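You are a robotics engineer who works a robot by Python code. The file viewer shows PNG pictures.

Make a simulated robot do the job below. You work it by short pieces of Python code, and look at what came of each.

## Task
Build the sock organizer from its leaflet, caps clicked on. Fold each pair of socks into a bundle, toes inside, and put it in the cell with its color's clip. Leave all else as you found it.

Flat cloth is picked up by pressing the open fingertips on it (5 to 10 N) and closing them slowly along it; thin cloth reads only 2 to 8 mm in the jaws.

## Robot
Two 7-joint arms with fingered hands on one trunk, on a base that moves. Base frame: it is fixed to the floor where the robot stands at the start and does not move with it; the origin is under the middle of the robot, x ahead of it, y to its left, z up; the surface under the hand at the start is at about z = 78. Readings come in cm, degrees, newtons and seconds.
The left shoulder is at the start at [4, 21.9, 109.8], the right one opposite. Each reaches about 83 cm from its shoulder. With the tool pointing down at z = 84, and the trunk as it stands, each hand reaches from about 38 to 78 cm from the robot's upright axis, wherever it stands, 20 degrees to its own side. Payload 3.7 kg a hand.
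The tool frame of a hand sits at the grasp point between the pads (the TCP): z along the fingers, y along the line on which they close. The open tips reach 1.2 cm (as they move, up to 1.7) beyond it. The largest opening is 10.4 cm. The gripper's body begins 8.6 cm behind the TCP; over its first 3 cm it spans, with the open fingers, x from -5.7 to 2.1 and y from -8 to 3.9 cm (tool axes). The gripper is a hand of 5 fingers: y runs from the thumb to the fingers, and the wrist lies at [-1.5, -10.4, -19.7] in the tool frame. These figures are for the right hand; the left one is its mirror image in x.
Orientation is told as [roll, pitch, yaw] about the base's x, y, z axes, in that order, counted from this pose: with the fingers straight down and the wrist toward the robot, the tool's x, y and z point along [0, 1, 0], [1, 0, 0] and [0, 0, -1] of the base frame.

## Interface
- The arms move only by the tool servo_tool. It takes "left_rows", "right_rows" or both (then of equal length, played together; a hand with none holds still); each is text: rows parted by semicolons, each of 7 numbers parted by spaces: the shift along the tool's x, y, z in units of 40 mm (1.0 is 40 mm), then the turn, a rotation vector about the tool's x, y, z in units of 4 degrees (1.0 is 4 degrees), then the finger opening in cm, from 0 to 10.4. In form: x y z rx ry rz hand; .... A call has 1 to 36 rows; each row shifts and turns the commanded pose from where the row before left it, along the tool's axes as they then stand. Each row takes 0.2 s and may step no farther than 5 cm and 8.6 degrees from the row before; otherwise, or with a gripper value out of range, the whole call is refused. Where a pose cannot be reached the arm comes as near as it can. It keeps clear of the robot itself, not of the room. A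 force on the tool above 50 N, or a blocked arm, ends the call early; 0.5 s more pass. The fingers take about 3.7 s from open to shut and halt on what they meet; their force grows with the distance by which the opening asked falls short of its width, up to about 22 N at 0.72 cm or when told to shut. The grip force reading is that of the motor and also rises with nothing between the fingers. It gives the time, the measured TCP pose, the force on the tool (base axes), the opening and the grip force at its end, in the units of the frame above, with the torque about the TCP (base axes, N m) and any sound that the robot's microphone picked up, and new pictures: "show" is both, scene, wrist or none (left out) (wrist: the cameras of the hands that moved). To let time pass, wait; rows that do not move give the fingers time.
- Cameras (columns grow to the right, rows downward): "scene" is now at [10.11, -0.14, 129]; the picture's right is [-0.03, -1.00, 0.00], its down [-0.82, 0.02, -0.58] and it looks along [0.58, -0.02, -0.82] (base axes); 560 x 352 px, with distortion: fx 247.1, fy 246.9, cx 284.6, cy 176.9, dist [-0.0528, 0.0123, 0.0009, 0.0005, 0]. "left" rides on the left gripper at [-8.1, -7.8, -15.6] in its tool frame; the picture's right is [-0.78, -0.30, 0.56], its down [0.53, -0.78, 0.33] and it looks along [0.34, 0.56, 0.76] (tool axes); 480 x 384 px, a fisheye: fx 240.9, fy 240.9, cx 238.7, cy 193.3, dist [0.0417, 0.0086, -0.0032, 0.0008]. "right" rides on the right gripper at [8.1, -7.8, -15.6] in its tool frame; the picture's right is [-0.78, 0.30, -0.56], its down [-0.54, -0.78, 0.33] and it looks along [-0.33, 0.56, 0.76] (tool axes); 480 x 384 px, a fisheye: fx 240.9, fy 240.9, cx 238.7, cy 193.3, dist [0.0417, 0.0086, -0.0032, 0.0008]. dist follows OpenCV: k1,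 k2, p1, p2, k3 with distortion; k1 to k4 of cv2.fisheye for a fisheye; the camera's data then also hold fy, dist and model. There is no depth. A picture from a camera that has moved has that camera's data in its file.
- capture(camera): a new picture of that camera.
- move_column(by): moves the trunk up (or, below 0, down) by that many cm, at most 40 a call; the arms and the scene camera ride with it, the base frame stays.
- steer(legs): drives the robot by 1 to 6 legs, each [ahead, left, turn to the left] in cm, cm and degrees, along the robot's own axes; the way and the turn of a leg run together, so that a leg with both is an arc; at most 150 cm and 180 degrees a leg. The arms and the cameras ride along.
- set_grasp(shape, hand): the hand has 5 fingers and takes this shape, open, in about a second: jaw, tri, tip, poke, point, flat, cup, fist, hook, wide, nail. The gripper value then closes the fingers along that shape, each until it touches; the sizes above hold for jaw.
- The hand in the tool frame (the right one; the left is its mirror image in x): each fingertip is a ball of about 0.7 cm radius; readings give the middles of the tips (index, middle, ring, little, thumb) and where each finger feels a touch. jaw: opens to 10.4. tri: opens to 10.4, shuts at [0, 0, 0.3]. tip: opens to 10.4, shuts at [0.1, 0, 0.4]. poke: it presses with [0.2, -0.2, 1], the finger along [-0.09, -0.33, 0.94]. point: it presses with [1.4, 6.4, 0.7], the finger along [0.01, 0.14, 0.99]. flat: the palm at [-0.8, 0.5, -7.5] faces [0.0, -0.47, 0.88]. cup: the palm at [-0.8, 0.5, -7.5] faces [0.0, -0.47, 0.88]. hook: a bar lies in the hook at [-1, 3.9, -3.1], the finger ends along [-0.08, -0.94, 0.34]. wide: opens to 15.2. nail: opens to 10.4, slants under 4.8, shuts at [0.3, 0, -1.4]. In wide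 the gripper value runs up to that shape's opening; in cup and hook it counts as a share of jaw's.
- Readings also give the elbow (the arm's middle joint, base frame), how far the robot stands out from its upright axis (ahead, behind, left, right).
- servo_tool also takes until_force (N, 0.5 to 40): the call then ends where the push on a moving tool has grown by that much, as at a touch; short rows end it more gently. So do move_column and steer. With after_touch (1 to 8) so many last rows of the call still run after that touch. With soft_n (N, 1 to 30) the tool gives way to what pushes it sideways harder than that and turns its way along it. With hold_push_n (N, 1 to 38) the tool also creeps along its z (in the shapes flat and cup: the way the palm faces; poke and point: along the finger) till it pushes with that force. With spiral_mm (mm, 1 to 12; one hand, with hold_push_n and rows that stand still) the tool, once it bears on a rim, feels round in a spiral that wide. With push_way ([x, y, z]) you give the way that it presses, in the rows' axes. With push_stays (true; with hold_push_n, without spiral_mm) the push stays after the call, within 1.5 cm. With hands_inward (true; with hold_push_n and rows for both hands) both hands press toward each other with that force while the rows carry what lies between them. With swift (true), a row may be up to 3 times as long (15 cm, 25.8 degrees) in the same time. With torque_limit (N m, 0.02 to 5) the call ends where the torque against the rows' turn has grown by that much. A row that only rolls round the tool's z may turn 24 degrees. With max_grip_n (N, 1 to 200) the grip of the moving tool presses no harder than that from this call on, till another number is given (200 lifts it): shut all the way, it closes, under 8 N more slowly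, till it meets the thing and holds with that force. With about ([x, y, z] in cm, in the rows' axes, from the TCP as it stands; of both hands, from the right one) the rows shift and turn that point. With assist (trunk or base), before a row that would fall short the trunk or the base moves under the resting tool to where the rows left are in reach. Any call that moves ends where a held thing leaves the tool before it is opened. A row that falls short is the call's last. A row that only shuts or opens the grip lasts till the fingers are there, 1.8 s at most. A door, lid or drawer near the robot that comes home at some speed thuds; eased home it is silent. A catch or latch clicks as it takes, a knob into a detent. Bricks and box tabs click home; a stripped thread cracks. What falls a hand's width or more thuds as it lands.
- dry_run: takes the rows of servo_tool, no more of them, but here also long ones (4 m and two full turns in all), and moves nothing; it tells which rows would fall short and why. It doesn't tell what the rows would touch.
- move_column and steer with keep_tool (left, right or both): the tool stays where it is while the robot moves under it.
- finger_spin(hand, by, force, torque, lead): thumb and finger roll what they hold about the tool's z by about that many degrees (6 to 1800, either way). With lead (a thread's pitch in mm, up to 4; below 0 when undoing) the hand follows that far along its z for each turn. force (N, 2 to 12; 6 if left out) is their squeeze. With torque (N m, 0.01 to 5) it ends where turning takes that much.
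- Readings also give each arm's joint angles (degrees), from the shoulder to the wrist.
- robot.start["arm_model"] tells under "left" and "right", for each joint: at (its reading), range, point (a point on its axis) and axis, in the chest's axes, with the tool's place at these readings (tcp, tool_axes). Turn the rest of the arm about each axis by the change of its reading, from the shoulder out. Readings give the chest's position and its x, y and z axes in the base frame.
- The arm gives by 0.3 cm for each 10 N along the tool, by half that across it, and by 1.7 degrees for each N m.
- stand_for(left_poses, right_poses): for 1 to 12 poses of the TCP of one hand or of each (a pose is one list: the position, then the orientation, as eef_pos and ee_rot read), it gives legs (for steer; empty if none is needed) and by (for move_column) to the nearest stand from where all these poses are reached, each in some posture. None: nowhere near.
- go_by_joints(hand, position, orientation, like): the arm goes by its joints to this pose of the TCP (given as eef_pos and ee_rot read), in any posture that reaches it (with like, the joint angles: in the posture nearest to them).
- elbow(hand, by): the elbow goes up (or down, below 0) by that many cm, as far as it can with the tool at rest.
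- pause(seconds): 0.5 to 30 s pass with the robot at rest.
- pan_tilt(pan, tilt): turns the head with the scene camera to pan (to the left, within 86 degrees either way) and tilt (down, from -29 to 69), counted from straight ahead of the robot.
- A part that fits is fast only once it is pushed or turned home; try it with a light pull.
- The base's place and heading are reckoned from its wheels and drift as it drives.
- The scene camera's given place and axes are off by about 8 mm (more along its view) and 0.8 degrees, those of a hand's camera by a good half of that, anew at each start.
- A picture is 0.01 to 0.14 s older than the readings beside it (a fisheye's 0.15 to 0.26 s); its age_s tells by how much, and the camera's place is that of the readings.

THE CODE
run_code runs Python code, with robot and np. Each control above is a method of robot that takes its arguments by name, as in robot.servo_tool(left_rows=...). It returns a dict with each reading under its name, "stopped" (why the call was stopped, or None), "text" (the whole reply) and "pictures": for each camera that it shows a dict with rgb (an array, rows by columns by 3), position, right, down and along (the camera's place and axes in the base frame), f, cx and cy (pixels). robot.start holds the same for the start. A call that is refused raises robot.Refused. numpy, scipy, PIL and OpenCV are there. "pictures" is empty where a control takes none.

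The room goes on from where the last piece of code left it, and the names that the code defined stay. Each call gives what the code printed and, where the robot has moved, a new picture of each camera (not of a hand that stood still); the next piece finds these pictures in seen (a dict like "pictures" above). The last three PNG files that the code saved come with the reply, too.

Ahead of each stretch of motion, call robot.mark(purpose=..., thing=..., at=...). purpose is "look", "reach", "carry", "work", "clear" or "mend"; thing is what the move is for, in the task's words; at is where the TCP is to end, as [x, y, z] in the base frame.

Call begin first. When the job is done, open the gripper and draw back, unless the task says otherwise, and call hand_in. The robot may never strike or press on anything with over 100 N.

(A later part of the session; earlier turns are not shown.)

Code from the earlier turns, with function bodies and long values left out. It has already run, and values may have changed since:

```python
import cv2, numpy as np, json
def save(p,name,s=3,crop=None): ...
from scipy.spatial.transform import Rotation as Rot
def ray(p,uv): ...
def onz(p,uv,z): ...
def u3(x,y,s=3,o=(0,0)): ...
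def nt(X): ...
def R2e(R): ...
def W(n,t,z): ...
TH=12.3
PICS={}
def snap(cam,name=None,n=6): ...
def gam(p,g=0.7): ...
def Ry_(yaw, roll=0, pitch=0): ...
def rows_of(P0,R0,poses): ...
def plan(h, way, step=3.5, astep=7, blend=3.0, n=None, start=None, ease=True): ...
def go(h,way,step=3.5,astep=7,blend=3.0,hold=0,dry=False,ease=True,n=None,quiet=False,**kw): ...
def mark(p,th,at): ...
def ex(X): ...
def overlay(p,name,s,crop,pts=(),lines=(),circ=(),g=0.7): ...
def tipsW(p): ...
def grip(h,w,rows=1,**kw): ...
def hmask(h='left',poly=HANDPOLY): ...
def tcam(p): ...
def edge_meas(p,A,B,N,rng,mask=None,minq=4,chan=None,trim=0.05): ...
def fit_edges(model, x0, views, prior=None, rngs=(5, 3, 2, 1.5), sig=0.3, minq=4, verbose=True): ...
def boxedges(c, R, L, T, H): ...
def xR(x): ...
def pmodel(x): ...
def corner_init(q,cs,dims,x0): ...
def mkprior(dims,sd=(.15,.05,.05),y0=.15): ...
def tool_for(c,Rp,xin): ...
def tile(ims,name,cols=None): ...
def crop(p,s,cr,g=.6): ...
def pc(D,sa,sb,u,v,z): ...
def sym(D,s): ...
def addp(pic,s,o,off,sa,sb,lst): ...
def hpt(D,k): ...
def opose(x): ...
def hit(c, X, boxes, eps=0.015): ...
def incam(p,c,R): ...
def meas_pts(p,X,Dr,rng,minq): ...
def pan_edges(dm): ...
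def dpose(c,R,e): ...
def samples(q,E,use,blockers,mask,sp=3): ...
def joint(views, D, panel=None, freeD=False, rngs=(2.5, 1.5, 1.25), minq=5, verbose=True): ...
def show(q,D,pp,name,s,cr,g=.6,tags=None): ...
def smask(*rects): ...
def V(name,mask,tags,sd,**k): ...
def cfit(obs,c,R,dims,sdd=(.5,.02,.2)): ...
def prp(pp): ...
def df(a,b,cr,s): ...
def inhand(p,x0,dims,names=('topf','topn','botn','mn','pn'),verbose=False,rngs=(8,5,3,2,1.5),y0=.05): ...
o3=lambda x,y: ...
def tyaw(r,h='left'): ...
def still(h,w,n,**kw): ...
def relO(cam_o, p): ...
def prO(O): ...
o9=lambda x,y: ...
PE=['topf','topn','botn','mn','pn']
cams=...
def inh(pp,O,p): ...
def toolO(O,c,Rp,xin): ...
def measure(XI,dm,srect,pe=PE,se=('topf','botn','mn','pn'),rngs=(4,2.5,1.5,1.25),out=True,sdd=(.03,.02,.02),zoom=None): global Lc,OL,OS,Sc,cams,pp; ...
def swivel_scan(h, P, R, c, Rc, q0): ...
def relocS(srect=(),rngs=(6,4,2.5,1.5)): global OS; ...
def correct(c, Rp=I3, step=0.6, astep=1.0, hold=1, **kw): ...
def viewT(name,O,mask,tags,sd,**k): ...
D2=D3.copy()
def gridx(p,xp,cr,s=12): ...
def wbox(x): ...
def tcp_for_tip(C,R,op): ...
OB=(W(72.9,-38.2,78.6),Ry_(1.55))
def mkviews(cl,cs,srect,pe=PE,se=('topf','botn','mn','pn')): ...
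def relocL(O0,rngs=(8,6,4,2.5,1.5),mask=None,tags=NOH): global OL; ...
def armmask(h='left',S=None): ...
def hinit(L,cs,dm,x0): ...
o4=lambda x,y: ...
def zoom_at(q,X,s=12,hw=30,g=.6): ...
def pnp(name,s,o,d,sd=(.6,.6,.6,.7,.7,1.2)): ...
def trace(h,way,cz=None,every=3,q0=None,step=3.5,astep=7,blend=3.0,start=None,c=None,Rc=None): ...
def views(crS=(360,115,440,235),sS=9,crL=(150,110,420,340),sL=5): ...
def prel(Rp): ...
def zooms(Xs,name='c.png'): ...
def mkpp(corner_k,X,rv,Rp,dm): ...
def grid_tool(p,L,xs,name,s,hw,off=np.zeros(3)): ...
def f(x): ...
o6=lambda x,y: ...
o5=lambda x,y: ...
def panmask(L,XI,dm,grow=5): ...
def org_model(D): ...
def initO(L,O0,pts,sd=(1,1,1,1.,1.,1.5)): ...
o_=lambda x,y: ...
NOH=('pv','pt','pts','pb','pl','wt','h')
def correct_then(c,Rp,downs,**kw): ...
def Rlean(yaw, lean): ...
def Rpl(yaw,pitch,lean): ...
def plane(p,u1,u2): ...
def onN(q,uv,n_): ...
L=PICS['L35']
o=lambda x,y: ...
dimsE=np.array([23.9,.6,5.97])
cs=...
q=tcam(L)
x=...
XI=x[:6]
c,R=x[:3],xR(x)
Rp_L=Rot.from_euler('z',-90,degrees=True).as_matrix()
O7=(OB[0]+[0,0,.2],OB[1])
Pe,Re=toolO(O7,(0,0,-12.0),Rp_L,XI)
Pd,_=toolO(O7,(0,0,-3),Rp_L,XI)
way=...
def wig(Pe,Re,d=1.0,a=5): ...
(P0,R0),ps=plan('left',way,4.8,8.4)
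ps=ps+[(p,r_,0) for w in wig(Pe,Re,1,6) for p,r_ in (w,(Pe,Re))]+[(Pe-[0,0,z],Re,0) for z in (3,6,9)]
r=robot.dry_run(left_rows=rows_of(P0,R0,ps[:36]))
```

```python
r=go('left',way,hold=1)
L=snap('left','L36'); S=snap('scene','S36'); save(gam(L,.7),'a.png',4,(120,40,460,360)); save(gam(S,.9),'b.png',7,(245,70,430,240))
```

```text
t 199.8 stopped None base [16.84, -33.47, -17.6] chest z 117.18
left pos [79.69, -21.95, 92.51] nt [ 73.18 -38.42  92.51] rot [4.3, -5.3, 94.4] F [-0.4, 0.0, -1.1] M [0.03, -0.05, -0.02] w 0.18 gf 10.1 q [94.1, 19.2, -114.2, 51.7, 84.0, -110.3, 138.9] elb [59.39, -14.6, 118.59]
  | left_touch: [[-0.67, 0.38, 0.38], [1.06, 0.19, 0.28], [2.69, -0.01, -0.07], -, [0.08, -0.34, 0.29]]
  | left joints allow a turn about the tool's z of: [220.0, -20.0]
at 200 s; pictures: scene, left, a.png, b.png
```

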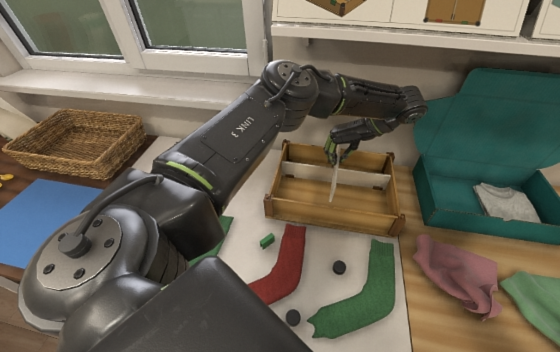

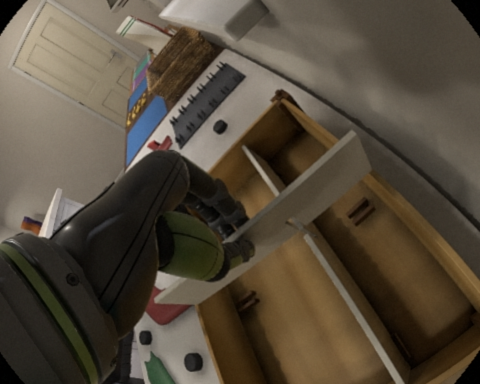

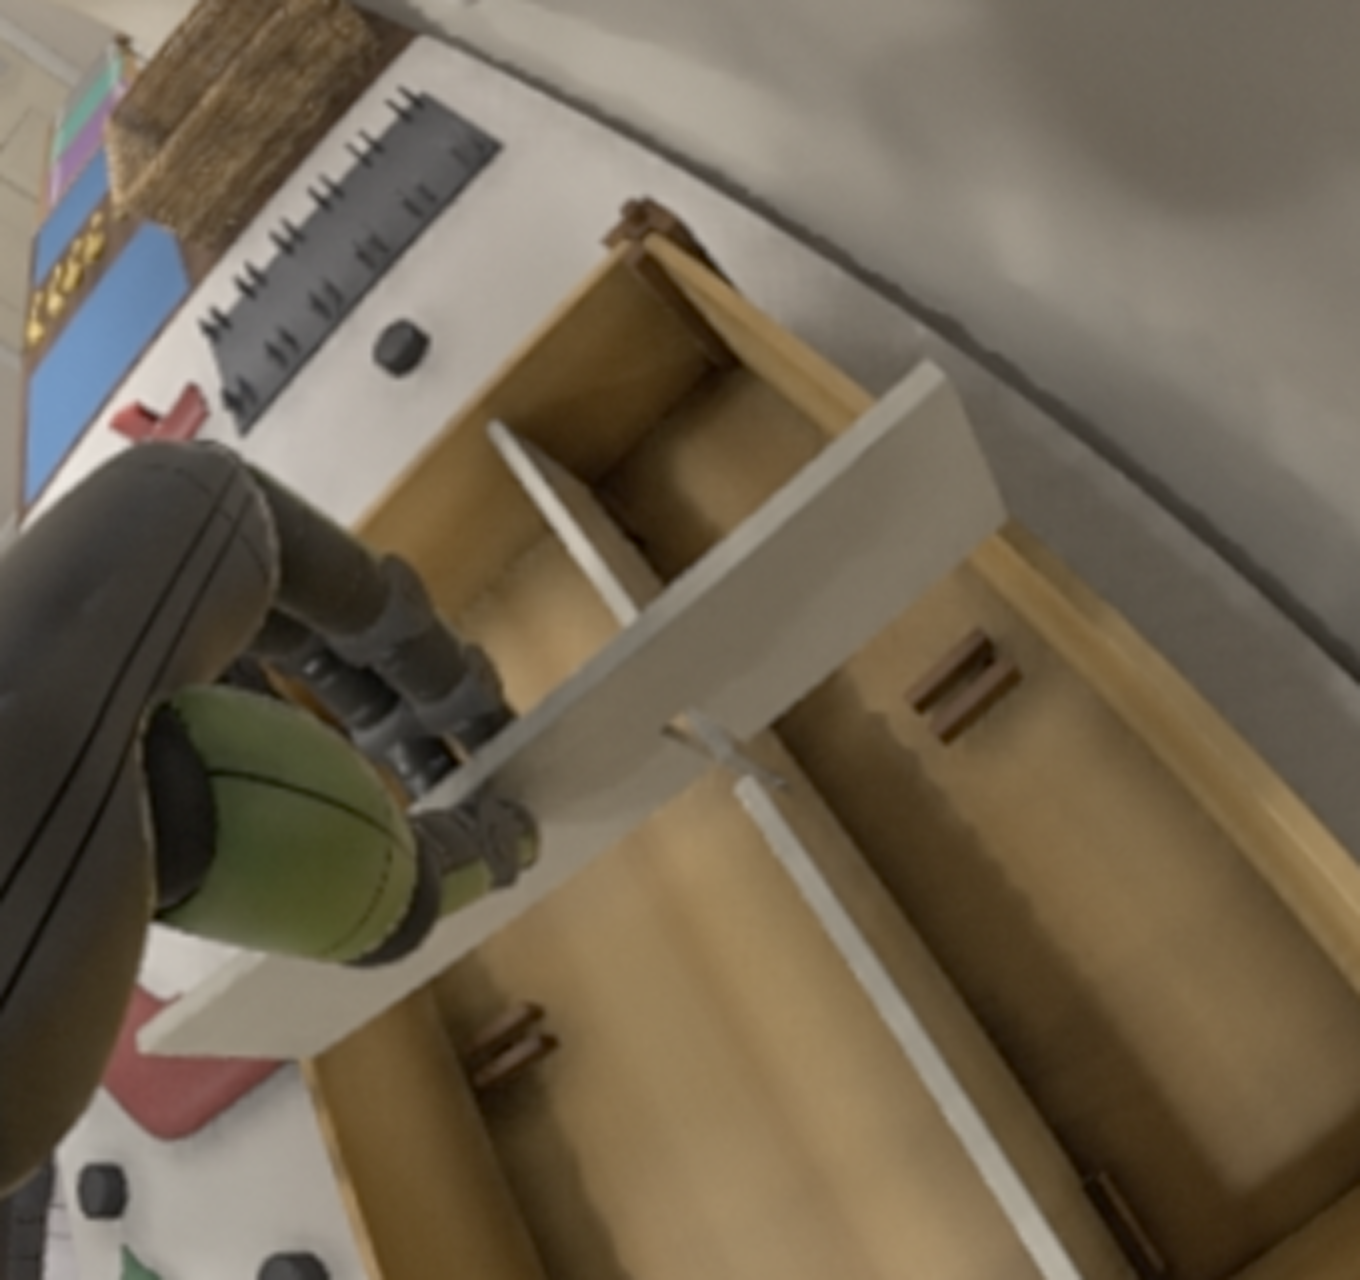

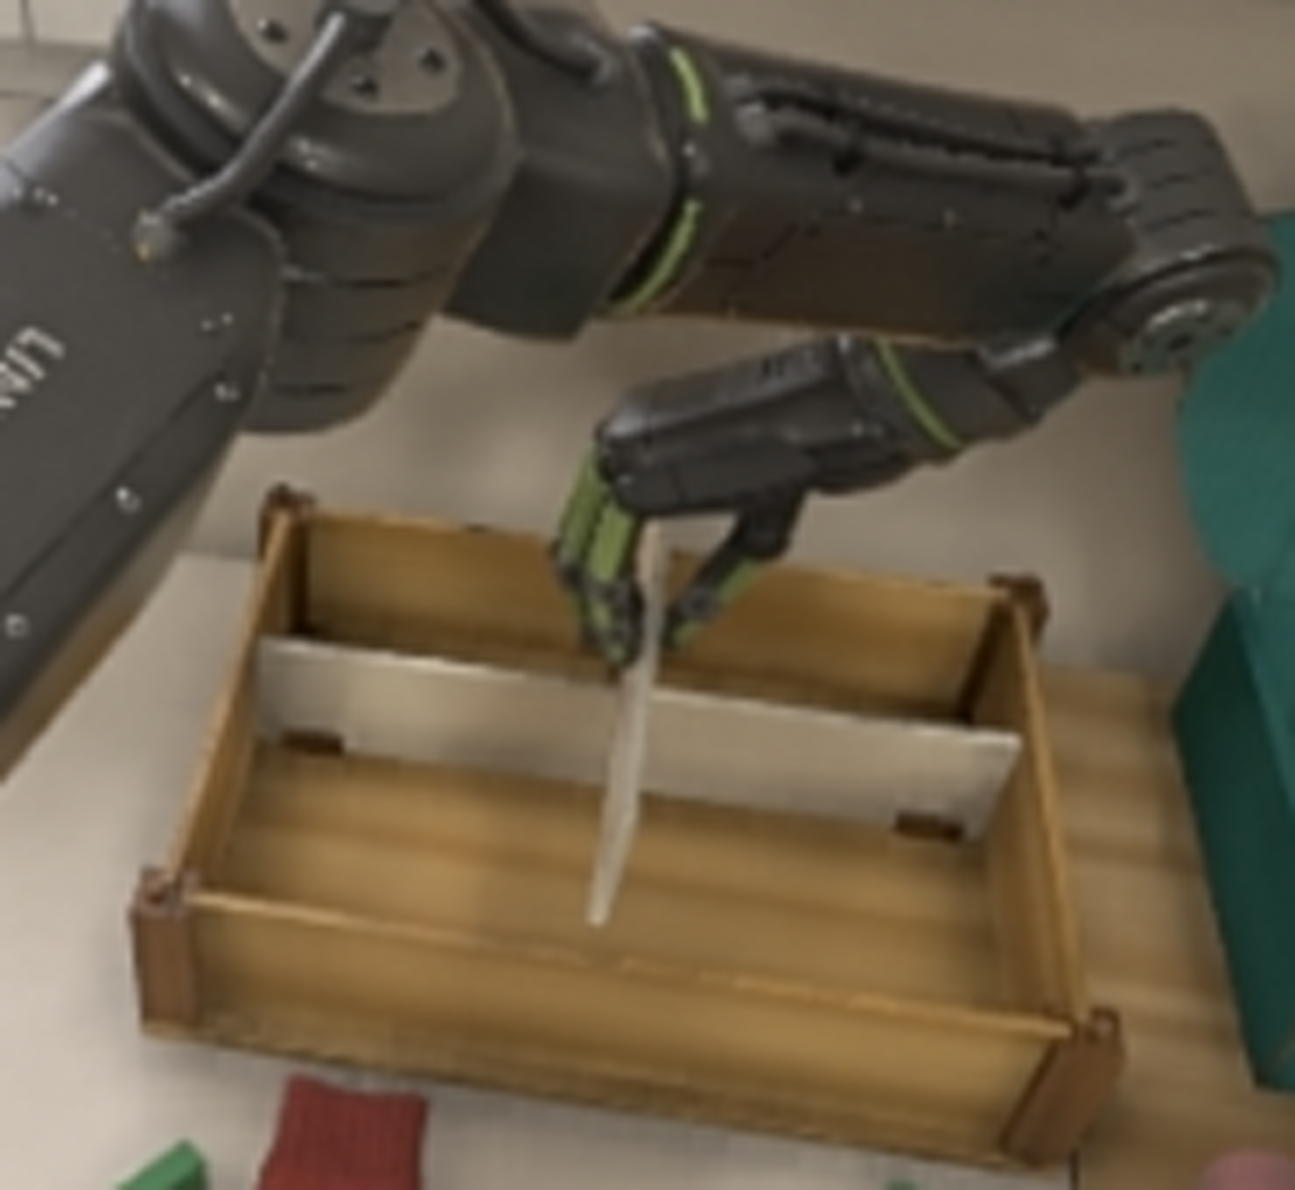

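```python
L=PICS['L36']; o=lambda x,y:u3(x,y,4,(120,40))
dimsE=np.array([23.8,.56,5.98])
cs=[((-1,-1,-1),o(946,376)),((-1,1,-1),o(927,358)),((-1,-1,1),o(1008,518)),((1,-1,1),o(303,1058)),((1,-1,-1),o(140,1052))]
XI=hinit(L,cs,dimsE,XI); q=tcam(L)
x=fit_edges(pmodel,np.r_[XI,dimsE],[(q,PE,hmask())],lambda x:np.r_[(x[6:]-dimsE)/[.1,.02,.03],(x[:6]-XI)/[.3,.2,.3,3,2,2]],rngs=(4,3,2),minq=2); print(x); XI=x[:6]
O8=initO(L,O7,[((0,9.32,-1.1),o(965,686)),((0,-9.32,-1.1),o(510,1047)),((18.39,13.56,-7.17),o(645,197)),((-14.2,4.28,-1.2),o(1120,1224))]); prO(O8)
hr=[(322,100,385,168)]
S,cS=relocS(srect=hr+[(326,160,342,204),(245,70,300,135)])
L_,cL=relocL(O8,mask=hmask()|panmask(L,XI,dimsE),tags=NOH,rngs=(5,3,2,1.5))
show(cL,D2,None,'a.png',4,(150,80,480,384));
```

```text
init [ 0.34  0.08  2.29  1.7  -3.95 -6.44] [ 0.3  0.2 -0.2  0.1  0.4 -0.2  1.  -0.3 -1.1  0.8 -0.9]
topf:17/0.04/0.26 topn:20/-0.01/0.35 botn:30/0.00/0.16 mn:13/0.02/0.13 pn:14/-0.01/0.21
sd [0.04 0.04 0.08 0.21 0.22 0.12 0.09 0.01 0.03]
[ 0.26  0.17  2.5   2.85 -3.24 -7.   23.78  0.55  5.98]
initO [ 0.35 -0.77 -0.08 -0.14  0.57 -0.07] [-1.  -0.2  0.2 -0.3  0.5  0.1  0.6  0.4]
org [ 72.12 -37.87  78.88] [ 0.57 -0.14  1.62]
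v0o n77 rms0.23
view shifts [[0.04, -0.07, 0.03, -0.01, -0.01, 0.06]]
org [ 72.81 -38.05  78.54] [0.02 0.12 1.56]
v0o n231 rms0.31
view shifts [[-0.0, -0.01, -0.44, 0.35, -0.71, 0.05]]
org [ 72.11 -37.88  79.32] [-0.14  0.21  1.57]
at 200 s; pictures: a.png
```

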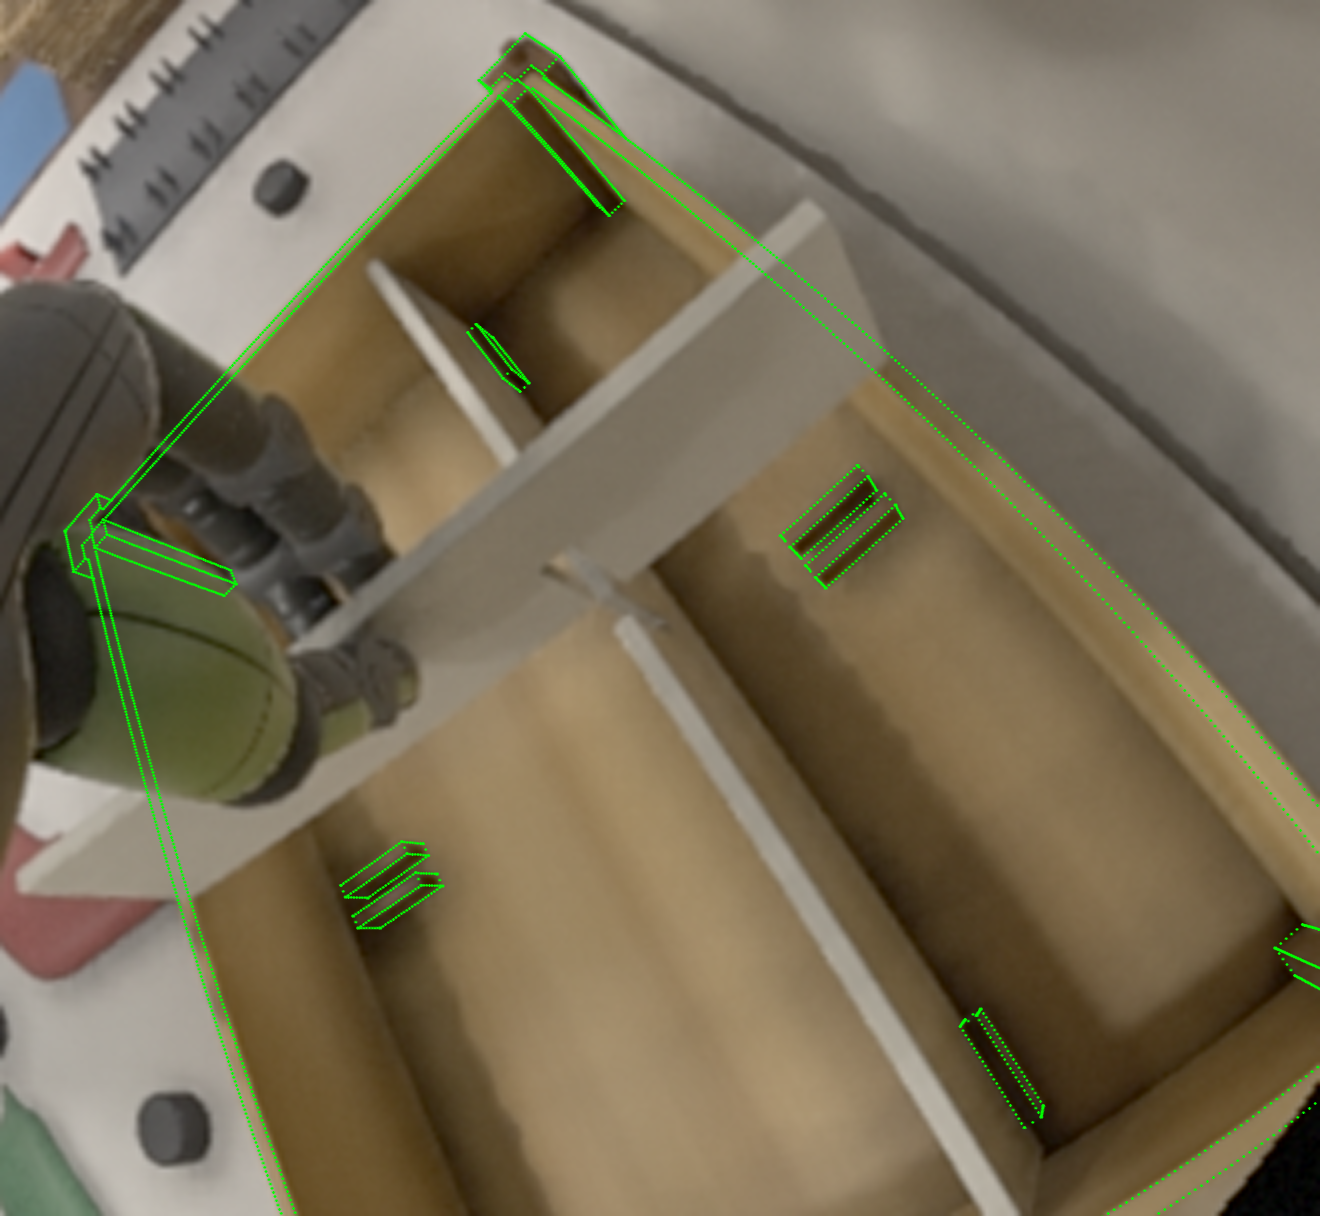

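```python
hr=[(322,100,385,150),(324,150,334,167),(339,150,358,165),(245,70,300,135)]
SE=('topn','botf','pn','pf')
XI=measure(XI,dimsE,hr,se=SE,out=False,sdd=(.1,.03,.05)); prel(Rp_L)
o_=lambda x,y:u3(x,y,4,(150,80))
for uv in [(372,268),(382,262),(503,463),(520,450),(614,628),(632,618),(978,1200),(1012,1195)]: print(onz(cams[0],o_(*uv),-5.97).round(2))
views(crS=(305,125,365,225),sS=10,crL=(130,110,420,340),sL=5)
```

```text
v0o n236 rms0.31 | v0p n93 rms0.16 | v1o n105 rms0.27 | v1p n21 rms0.27
view shifts [[-0.0, -0.0, -0.0, 0.0, 0.05, -0.02], [0.04, -0.03, -0.04, 0.11, -0.16, 0.12]]
panel sd [0.03 0.03 0.05 0.21 0.21 0.12 0.07 0.01 0.04] dims [24.05  0.56  6.03]
panel c [  0.03   0.52 -10.55] rot [ -1.93   2.53 -87.58] dims [24.05  0.56  6.03]
org [ 72.11 -37.88  79.33] [-0.09  0.21  1.59]
org [ 72.78 -38.01  78.59] [-0.13  0.24  1.45]
in hand [ 0.4   0.28  2.71  2.85 -3.15 -6.94]
bottom end 1 [  0.68 -11.51  -7.63]
bottom end -1 [-0.32 12.51 -7.44]
rel rot (org axes) [0.38 2.85 2.4 ]
[16.72  3.58 -5.97]
[16.54  4.01 -5.97]
[ 6.03  3.38 -5.97]
[ 5.95  4.01 -5.97]
[-0.25  3.35 -5.97]
[-0.37  3.87 -5.97]
[-15.66   3.37  -5.97]
[-15.92   3.99  -5.97]
at 200 s; pictures: b.png, a.png
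```

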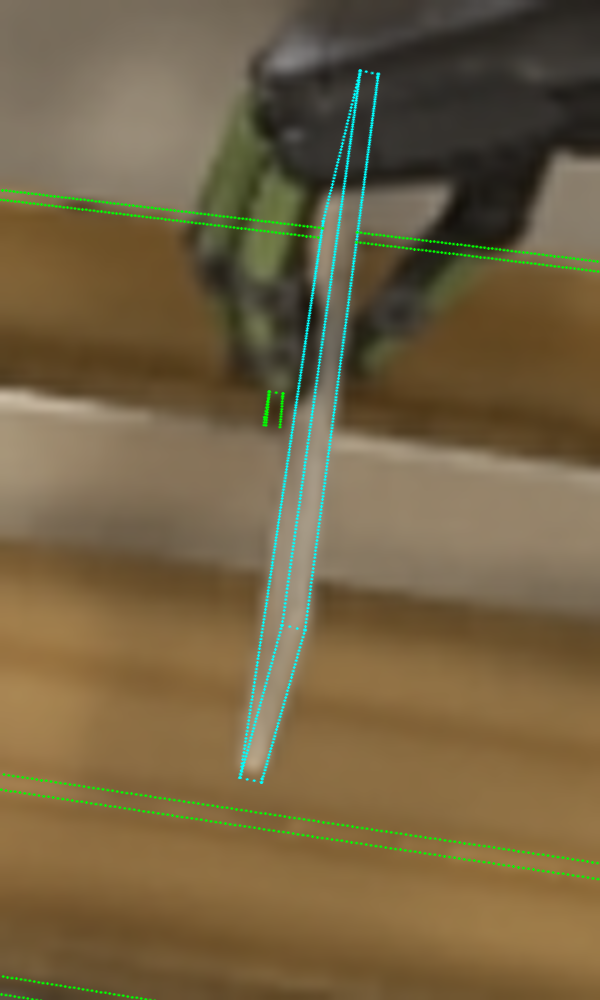

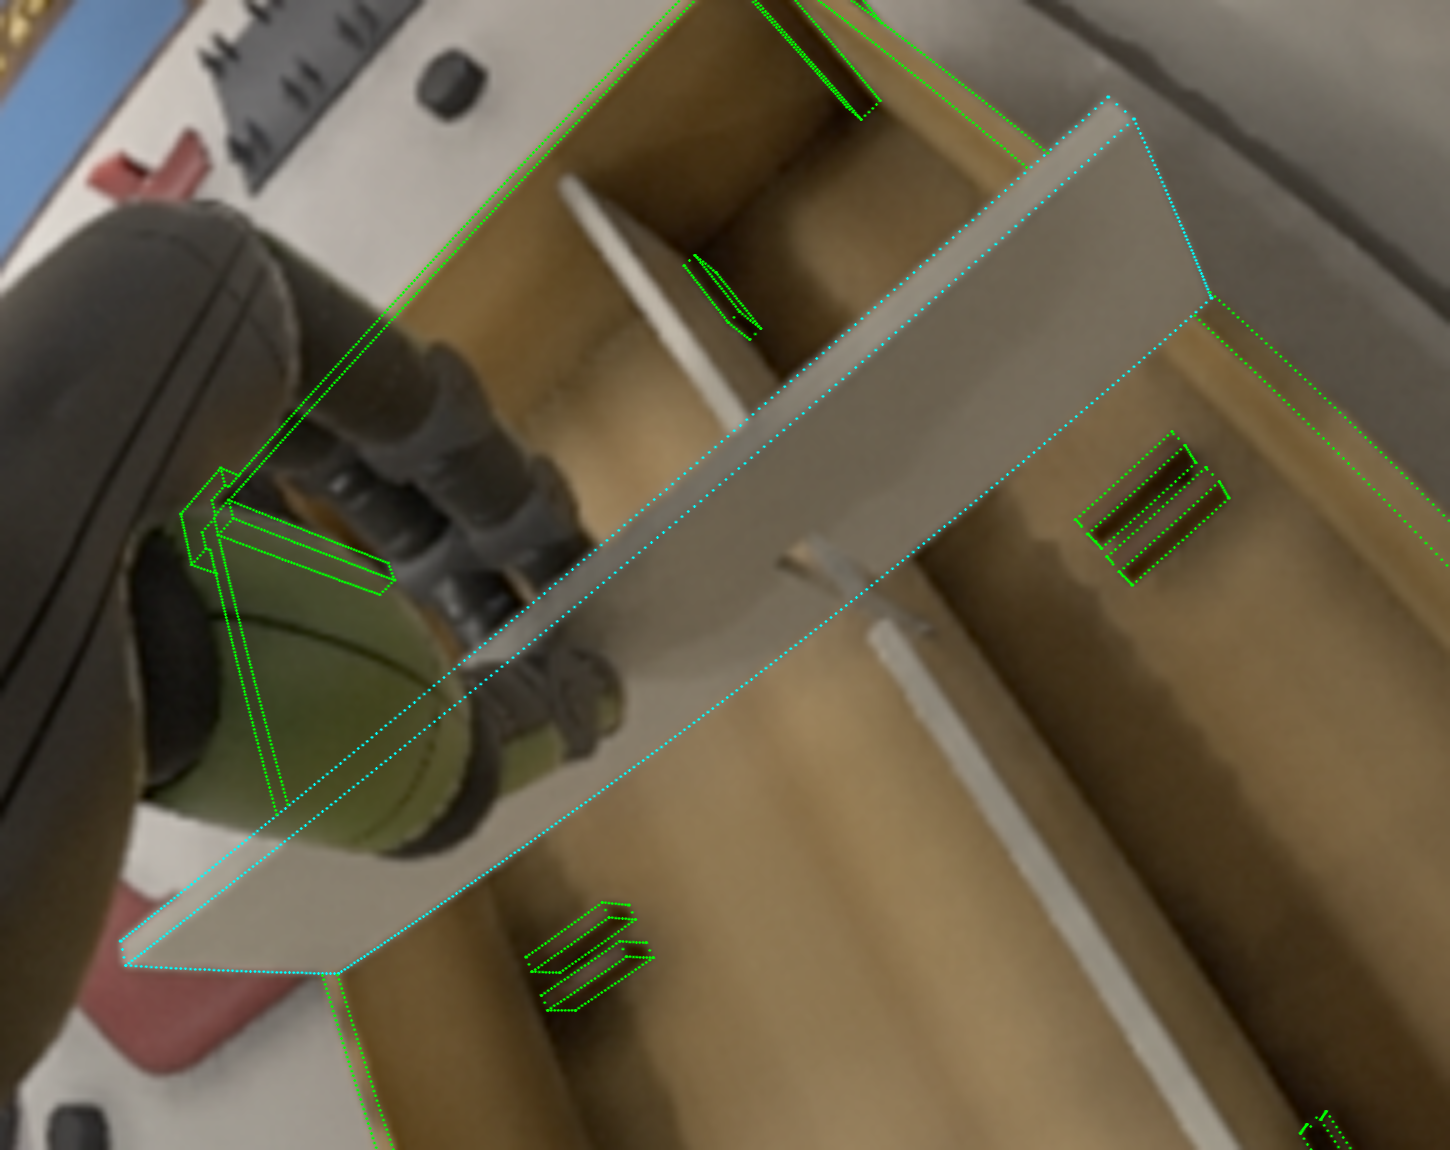

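```python
dimsE=np.array([23.97,.56,6.0])
r=correct((0.02,-.02,-10.55),Rp_L)
XI=measure(XI,dimsE,hr,se=SE,out=False,sdd=(.06,.03,.04)); prel(Rp_L)
zooms([(0,12.1,-7.1),(0,3.68,-6.5),(0,-12.1,-7.1)])
```

```text
t 201.5 stopped None base [16.84, -33.47, -17.6] chest z 117.18
left pos [79.11, -22.02, 92.6] nt [ 72.6  -38.37  92.6 ] rot [3.5, -2.3, 96.9] F [-0.3, -0.1, -0.6] M [0.01, -0.03, 0.0] w 0.18 gf 9.8 q [94.6, 22.0, -112.3, 55.6, 85.5, -109.8, 143.2] elb [59.39, -13.09, 118.89]
  | left_touch: [[-0.79, 0.4, 0.37], [0.97, 0.25, 0.26], [2.61, -0.02, -0.05], -, [0.11, -0.31, 0.3]]
  | left joints allow a turn about the tool's z of: [230.0, -30.0]
v0o n261 rms0.29 | v0p n92 rms0.16 | v1o n111 rms0.29 | v1p n18 rms0.25
view shifts [[-0.31, -0.1, 0.01, 0.06, -0.03, 0.1], [-0.07, 0.03, 0.05, -0.01, 0.26, -0.16]]
panel sd [0.03 0.03 0.05 0.2  0.23 0.13 0.05 0.01 0.03] dims [23.87  0.56  6.04]
panel c [  0.2    0.11 -10.73] rot [ -0.05   0.22 -90.32] dims [23.87  0.56  6.04]
org [ 72.02 -38.2   79.31] [-0.12  0.27  1.48]
org [ 72.81 -38.08  78.54] [0.13 0.22 1.61]
in hand [ 0.3   0.25  2.59  2.49 -2.97 -7.12]
bottom end 1 [  0.14 -11.83  -7.74]
bottom end -1 [ 0.27 12.04 -7.69]
rel rot (org axes) [ 0.11  0.17 -0.32]
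at 202 s; pictures: scene, left, c.png
```

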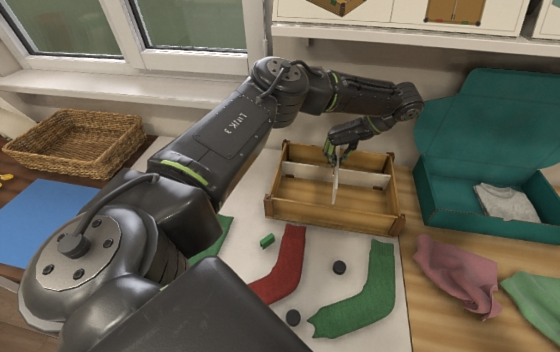

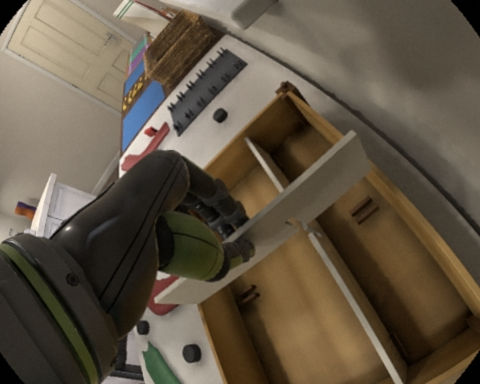

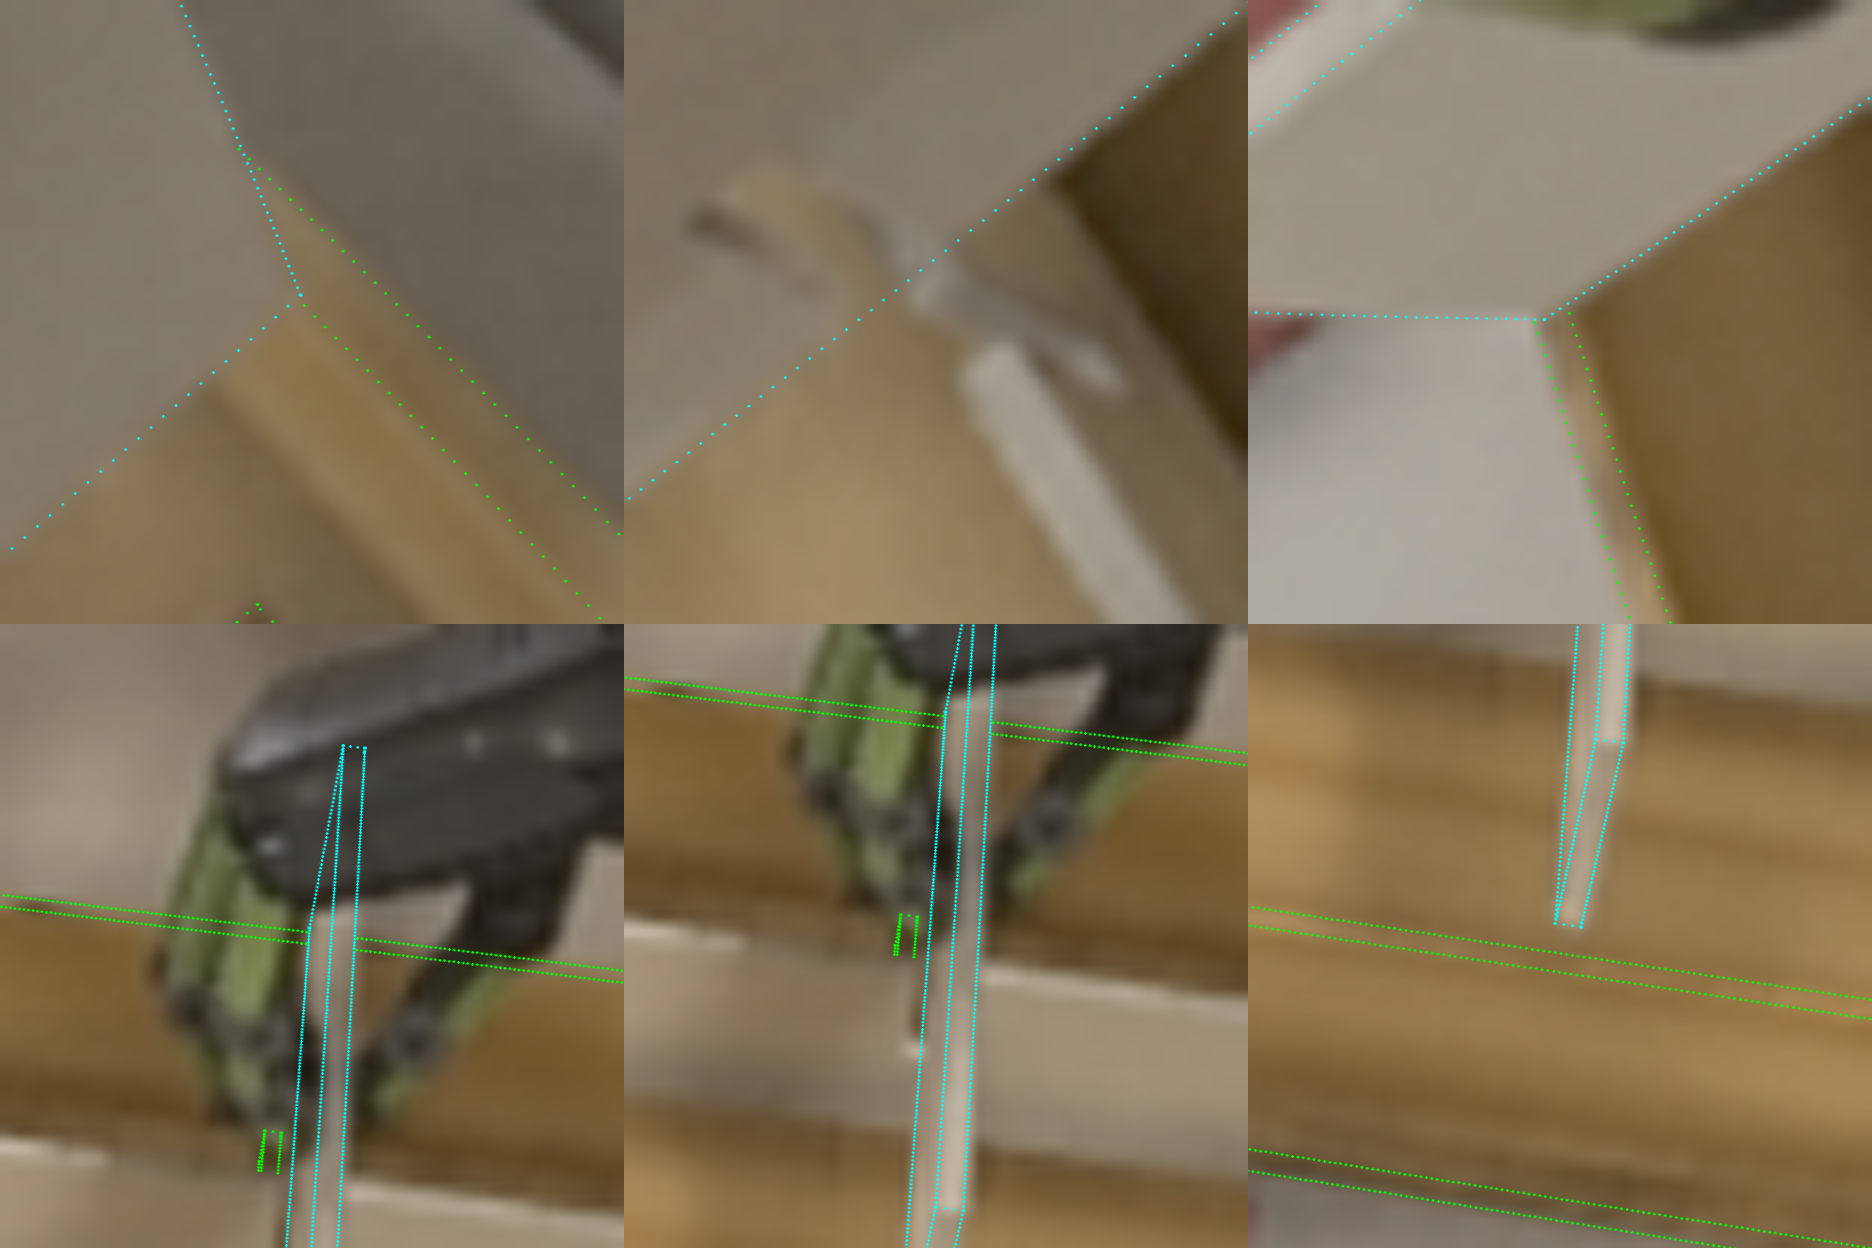

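```python
dimsE=np.array([23.9,.56,6.02])
r=correct_then((0.0,-.02,-10.5),Rp_L,[.1,.5,.95,1.2])
XI=measure(XI,dimsE,hr,se=SE,out=False,sdd=(.06,.03,.04)); prel(Rp_L)
zooms([(0,12.1,-7.1),(0,3.68,-6),(0,-12.1,-7.1)])
```

```text
t 202.9 stopped None base [16.84, -33.47, -17.6] chest z 117.18
left pos [79.02, -22.2, 91.15] nt [ 72.48 -38.52  91.15] rot [3.5, -2.4, 96.9] F [0.2, -0.2, -0.7] M [0.03, 0.03, 0.04] w 0.18 gf 9.9 q [93.0, 21.5, -112.3, 54.9, 84.9, -108.7, 143.6] elb [59.39, -13.39, 118.12]
  | left_touch: [[-0.7, 0.37, 0.43], [1.03, 0.26, 0.35], [2.78, -0.06, -0.03], -, [0.06, -0.35, 0.31]]
  | left joints allow a turn about the tool's z of: [230.0, -30.0]
v0o n259 rms0.27 | v0p n95 rms0.18 | v1o n107 rms0.26 | v1p n20 rms0.20
view shifts [[0.08, 0.04, 0.11, 0.02, 0.03, -0.03], [0.03, -0.01, -0.01, -0.02, -0.01, 0.02]]
panel sd [0.03 0.03 0.05 0.19 0.21 0.12 0.05 0.01 0.03] dims [23.87  0.57  6.03]
panel c [ 0.03 -0.06 -9.36] rot [  0.33   0.71 -91.04] dims [23.87  0.57  6.03]
org [ 72.06 -38.12  79.2 ] [-0.09  0.29  1.51]
org [ 72.81 -38.05  78.55] [0.12 0.2  1.58]
in hand [ 0.31  0.29  2.64  2.55 -2.38 -7.86]
bottom end 1 [ -0.18 -12.03  -6.48]
bottom end -1 [ 0.25 11.84 -6.2 ]
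rel rot (org axes) [ 0.66  0.24 -1.04]
at 203 s; pictures: scene, left, c.png
```

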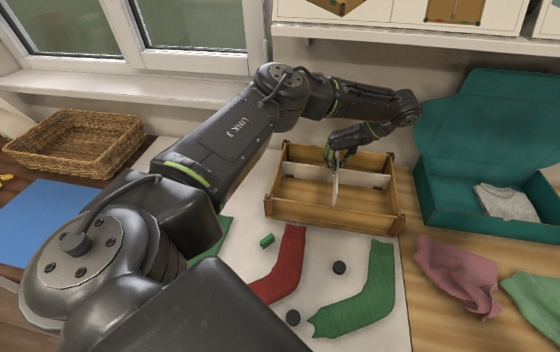

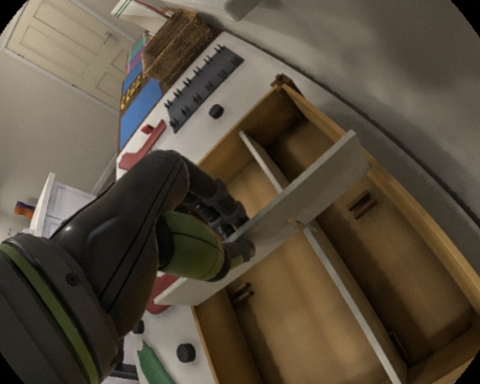

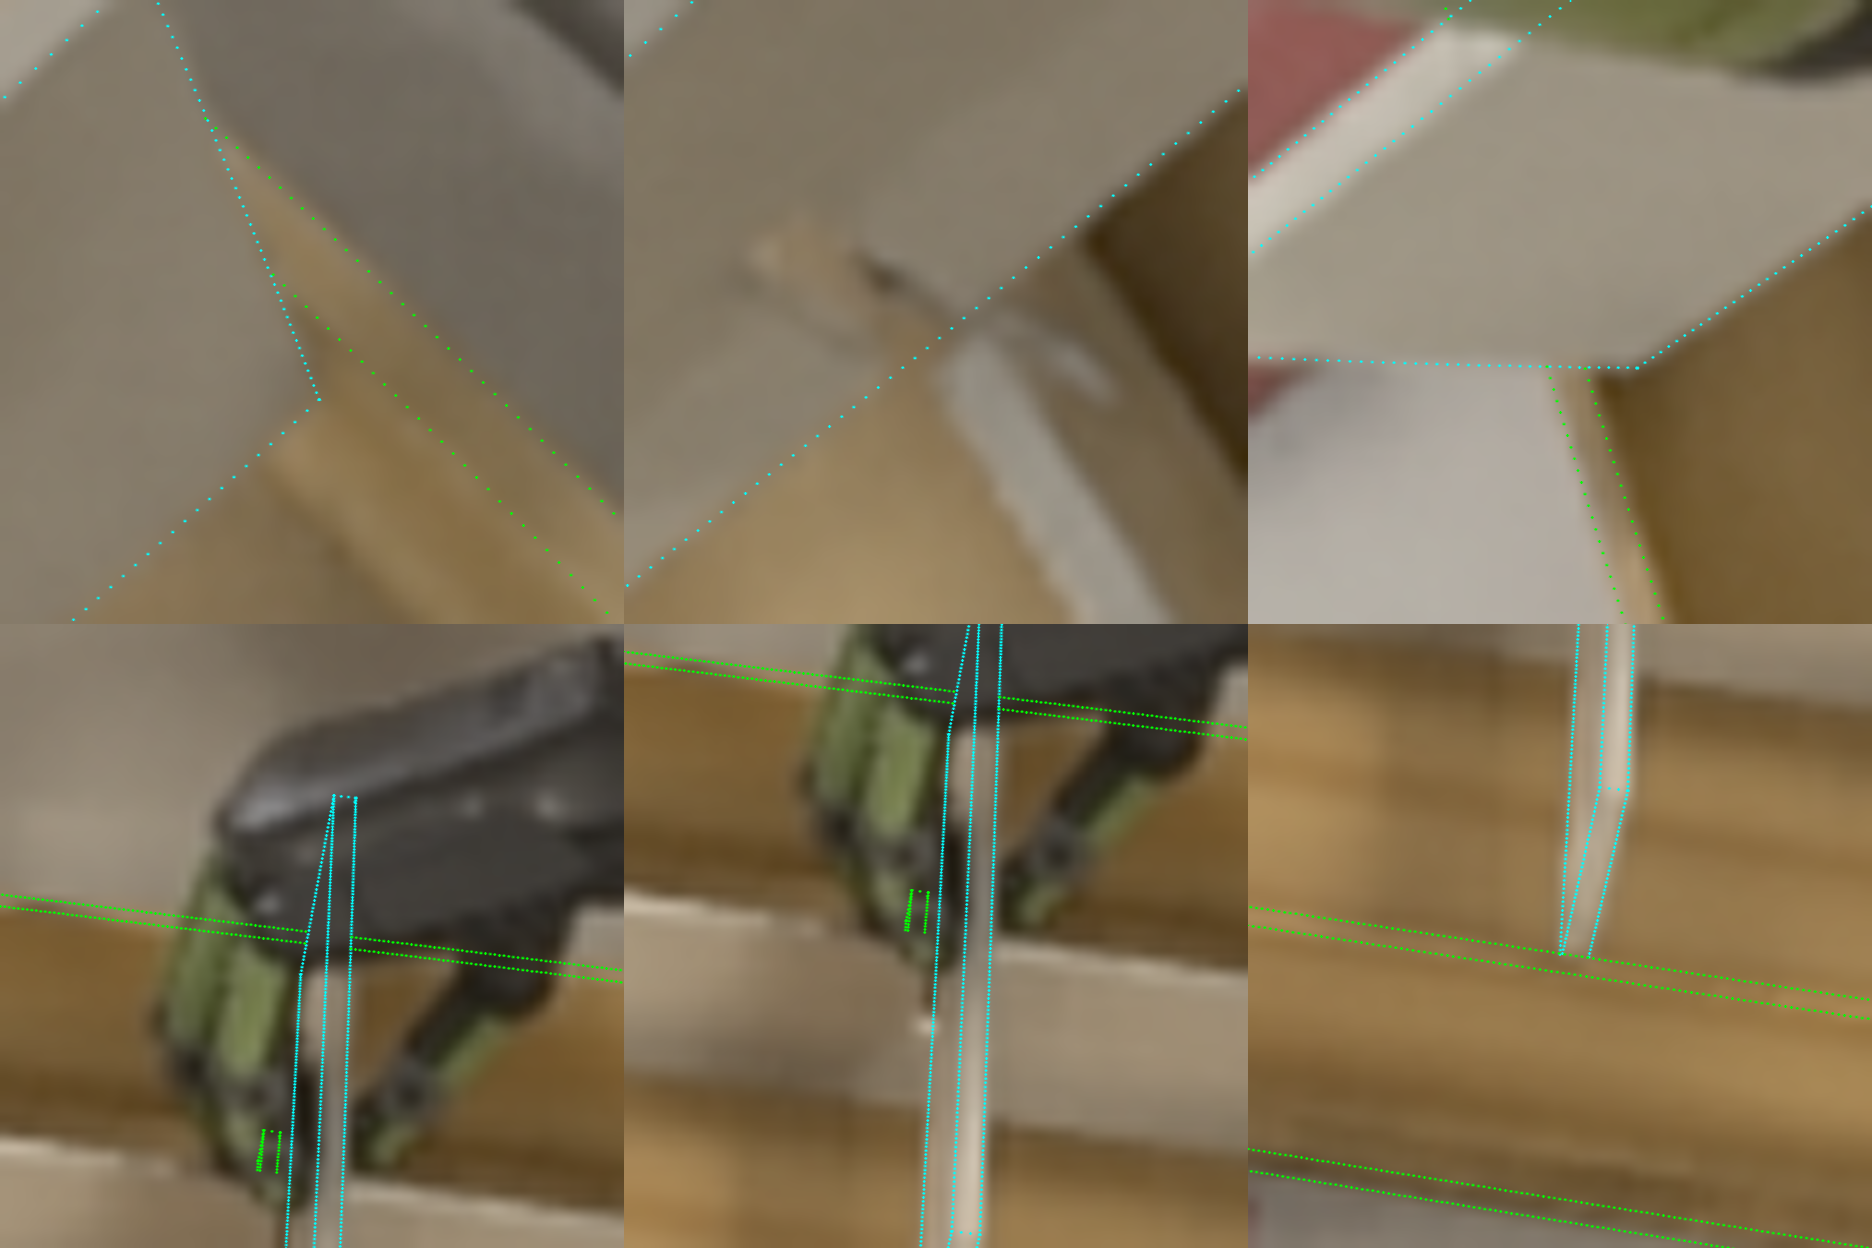

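```python
r=correct_then((0.02,0.0,-9.3),Rp_L,[.1,.5,1.1,1.7,2.3,2.6],until_force=4)
XI=measure(XI,dimsE,hr,se=SE,out=False,sdd=(.06,.03,.04)); prel(Rp_L)
zooms([(0,9.3,-1.2),(0,3.68,-6),(0,-9.3,-1.2)])
```

```text
t 204.9 stopped None base [16.84, -33.47, -17.6] chest z 117.18
left pos [78.98, -22.24, 88.43] nt [ 72.43 -38.55  88.43] rot [3.0, -2.1, 95.6] F [-0.4, -0.3, -1.0] M [0.06, -0.06, -0.01] w 0.18 gf 9.5 q [90.3, 21.6, -112.3, 55.3, 83.1, -105.8, 144.2] elb [59.51, -13.41, 116.61]
  | left_touch: [[-0.67, 0.42, 0.4], [1.01, 0.17, 0.34], [2.67, -0.03, -0.1], -, [0.11, -0.24, 0.26]]
  | left joints allow a turn about the tool's z of: [130.0, -30.0]
v0o n240 rms0.30 | v0p n93 rms0.18 | v1o n102 rms0.27 | v1p n13 rms0.22
view shifts [[0.03, 0.02, -0.11, -0.02, -0.01, 0.02], [-0.0, 0.01, 0.0, 0.01, 0.0, -0.04]]
panel sd [0.03 0.03 0.05 0.2  0.23 0.14 0.05 0.01 0.03] dims [23.87  0.57  6.02]
panel c [-0.04 -0.1  -6.53] rot [  0.06   0.   -89.66] dims [23.87  0.57  6.02]
org [ 72.07 -38.09  79.31] [-0.11  0.26  1.49]
org [ 72.82 -38.06  78.55] [0.13 0.21 1.63]
in hand [ 0.33  0.29  2.62  2.46 -2.56 -7.78]
bottom end 1 [  0.03 -12.04  -3.53]
bottom end -1 [-0.11 11.83 -3.51]
rel rot (org axes) [ 0.04 -0.03  0.34]
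at 205 s; pictures: scene, left, c.png
```

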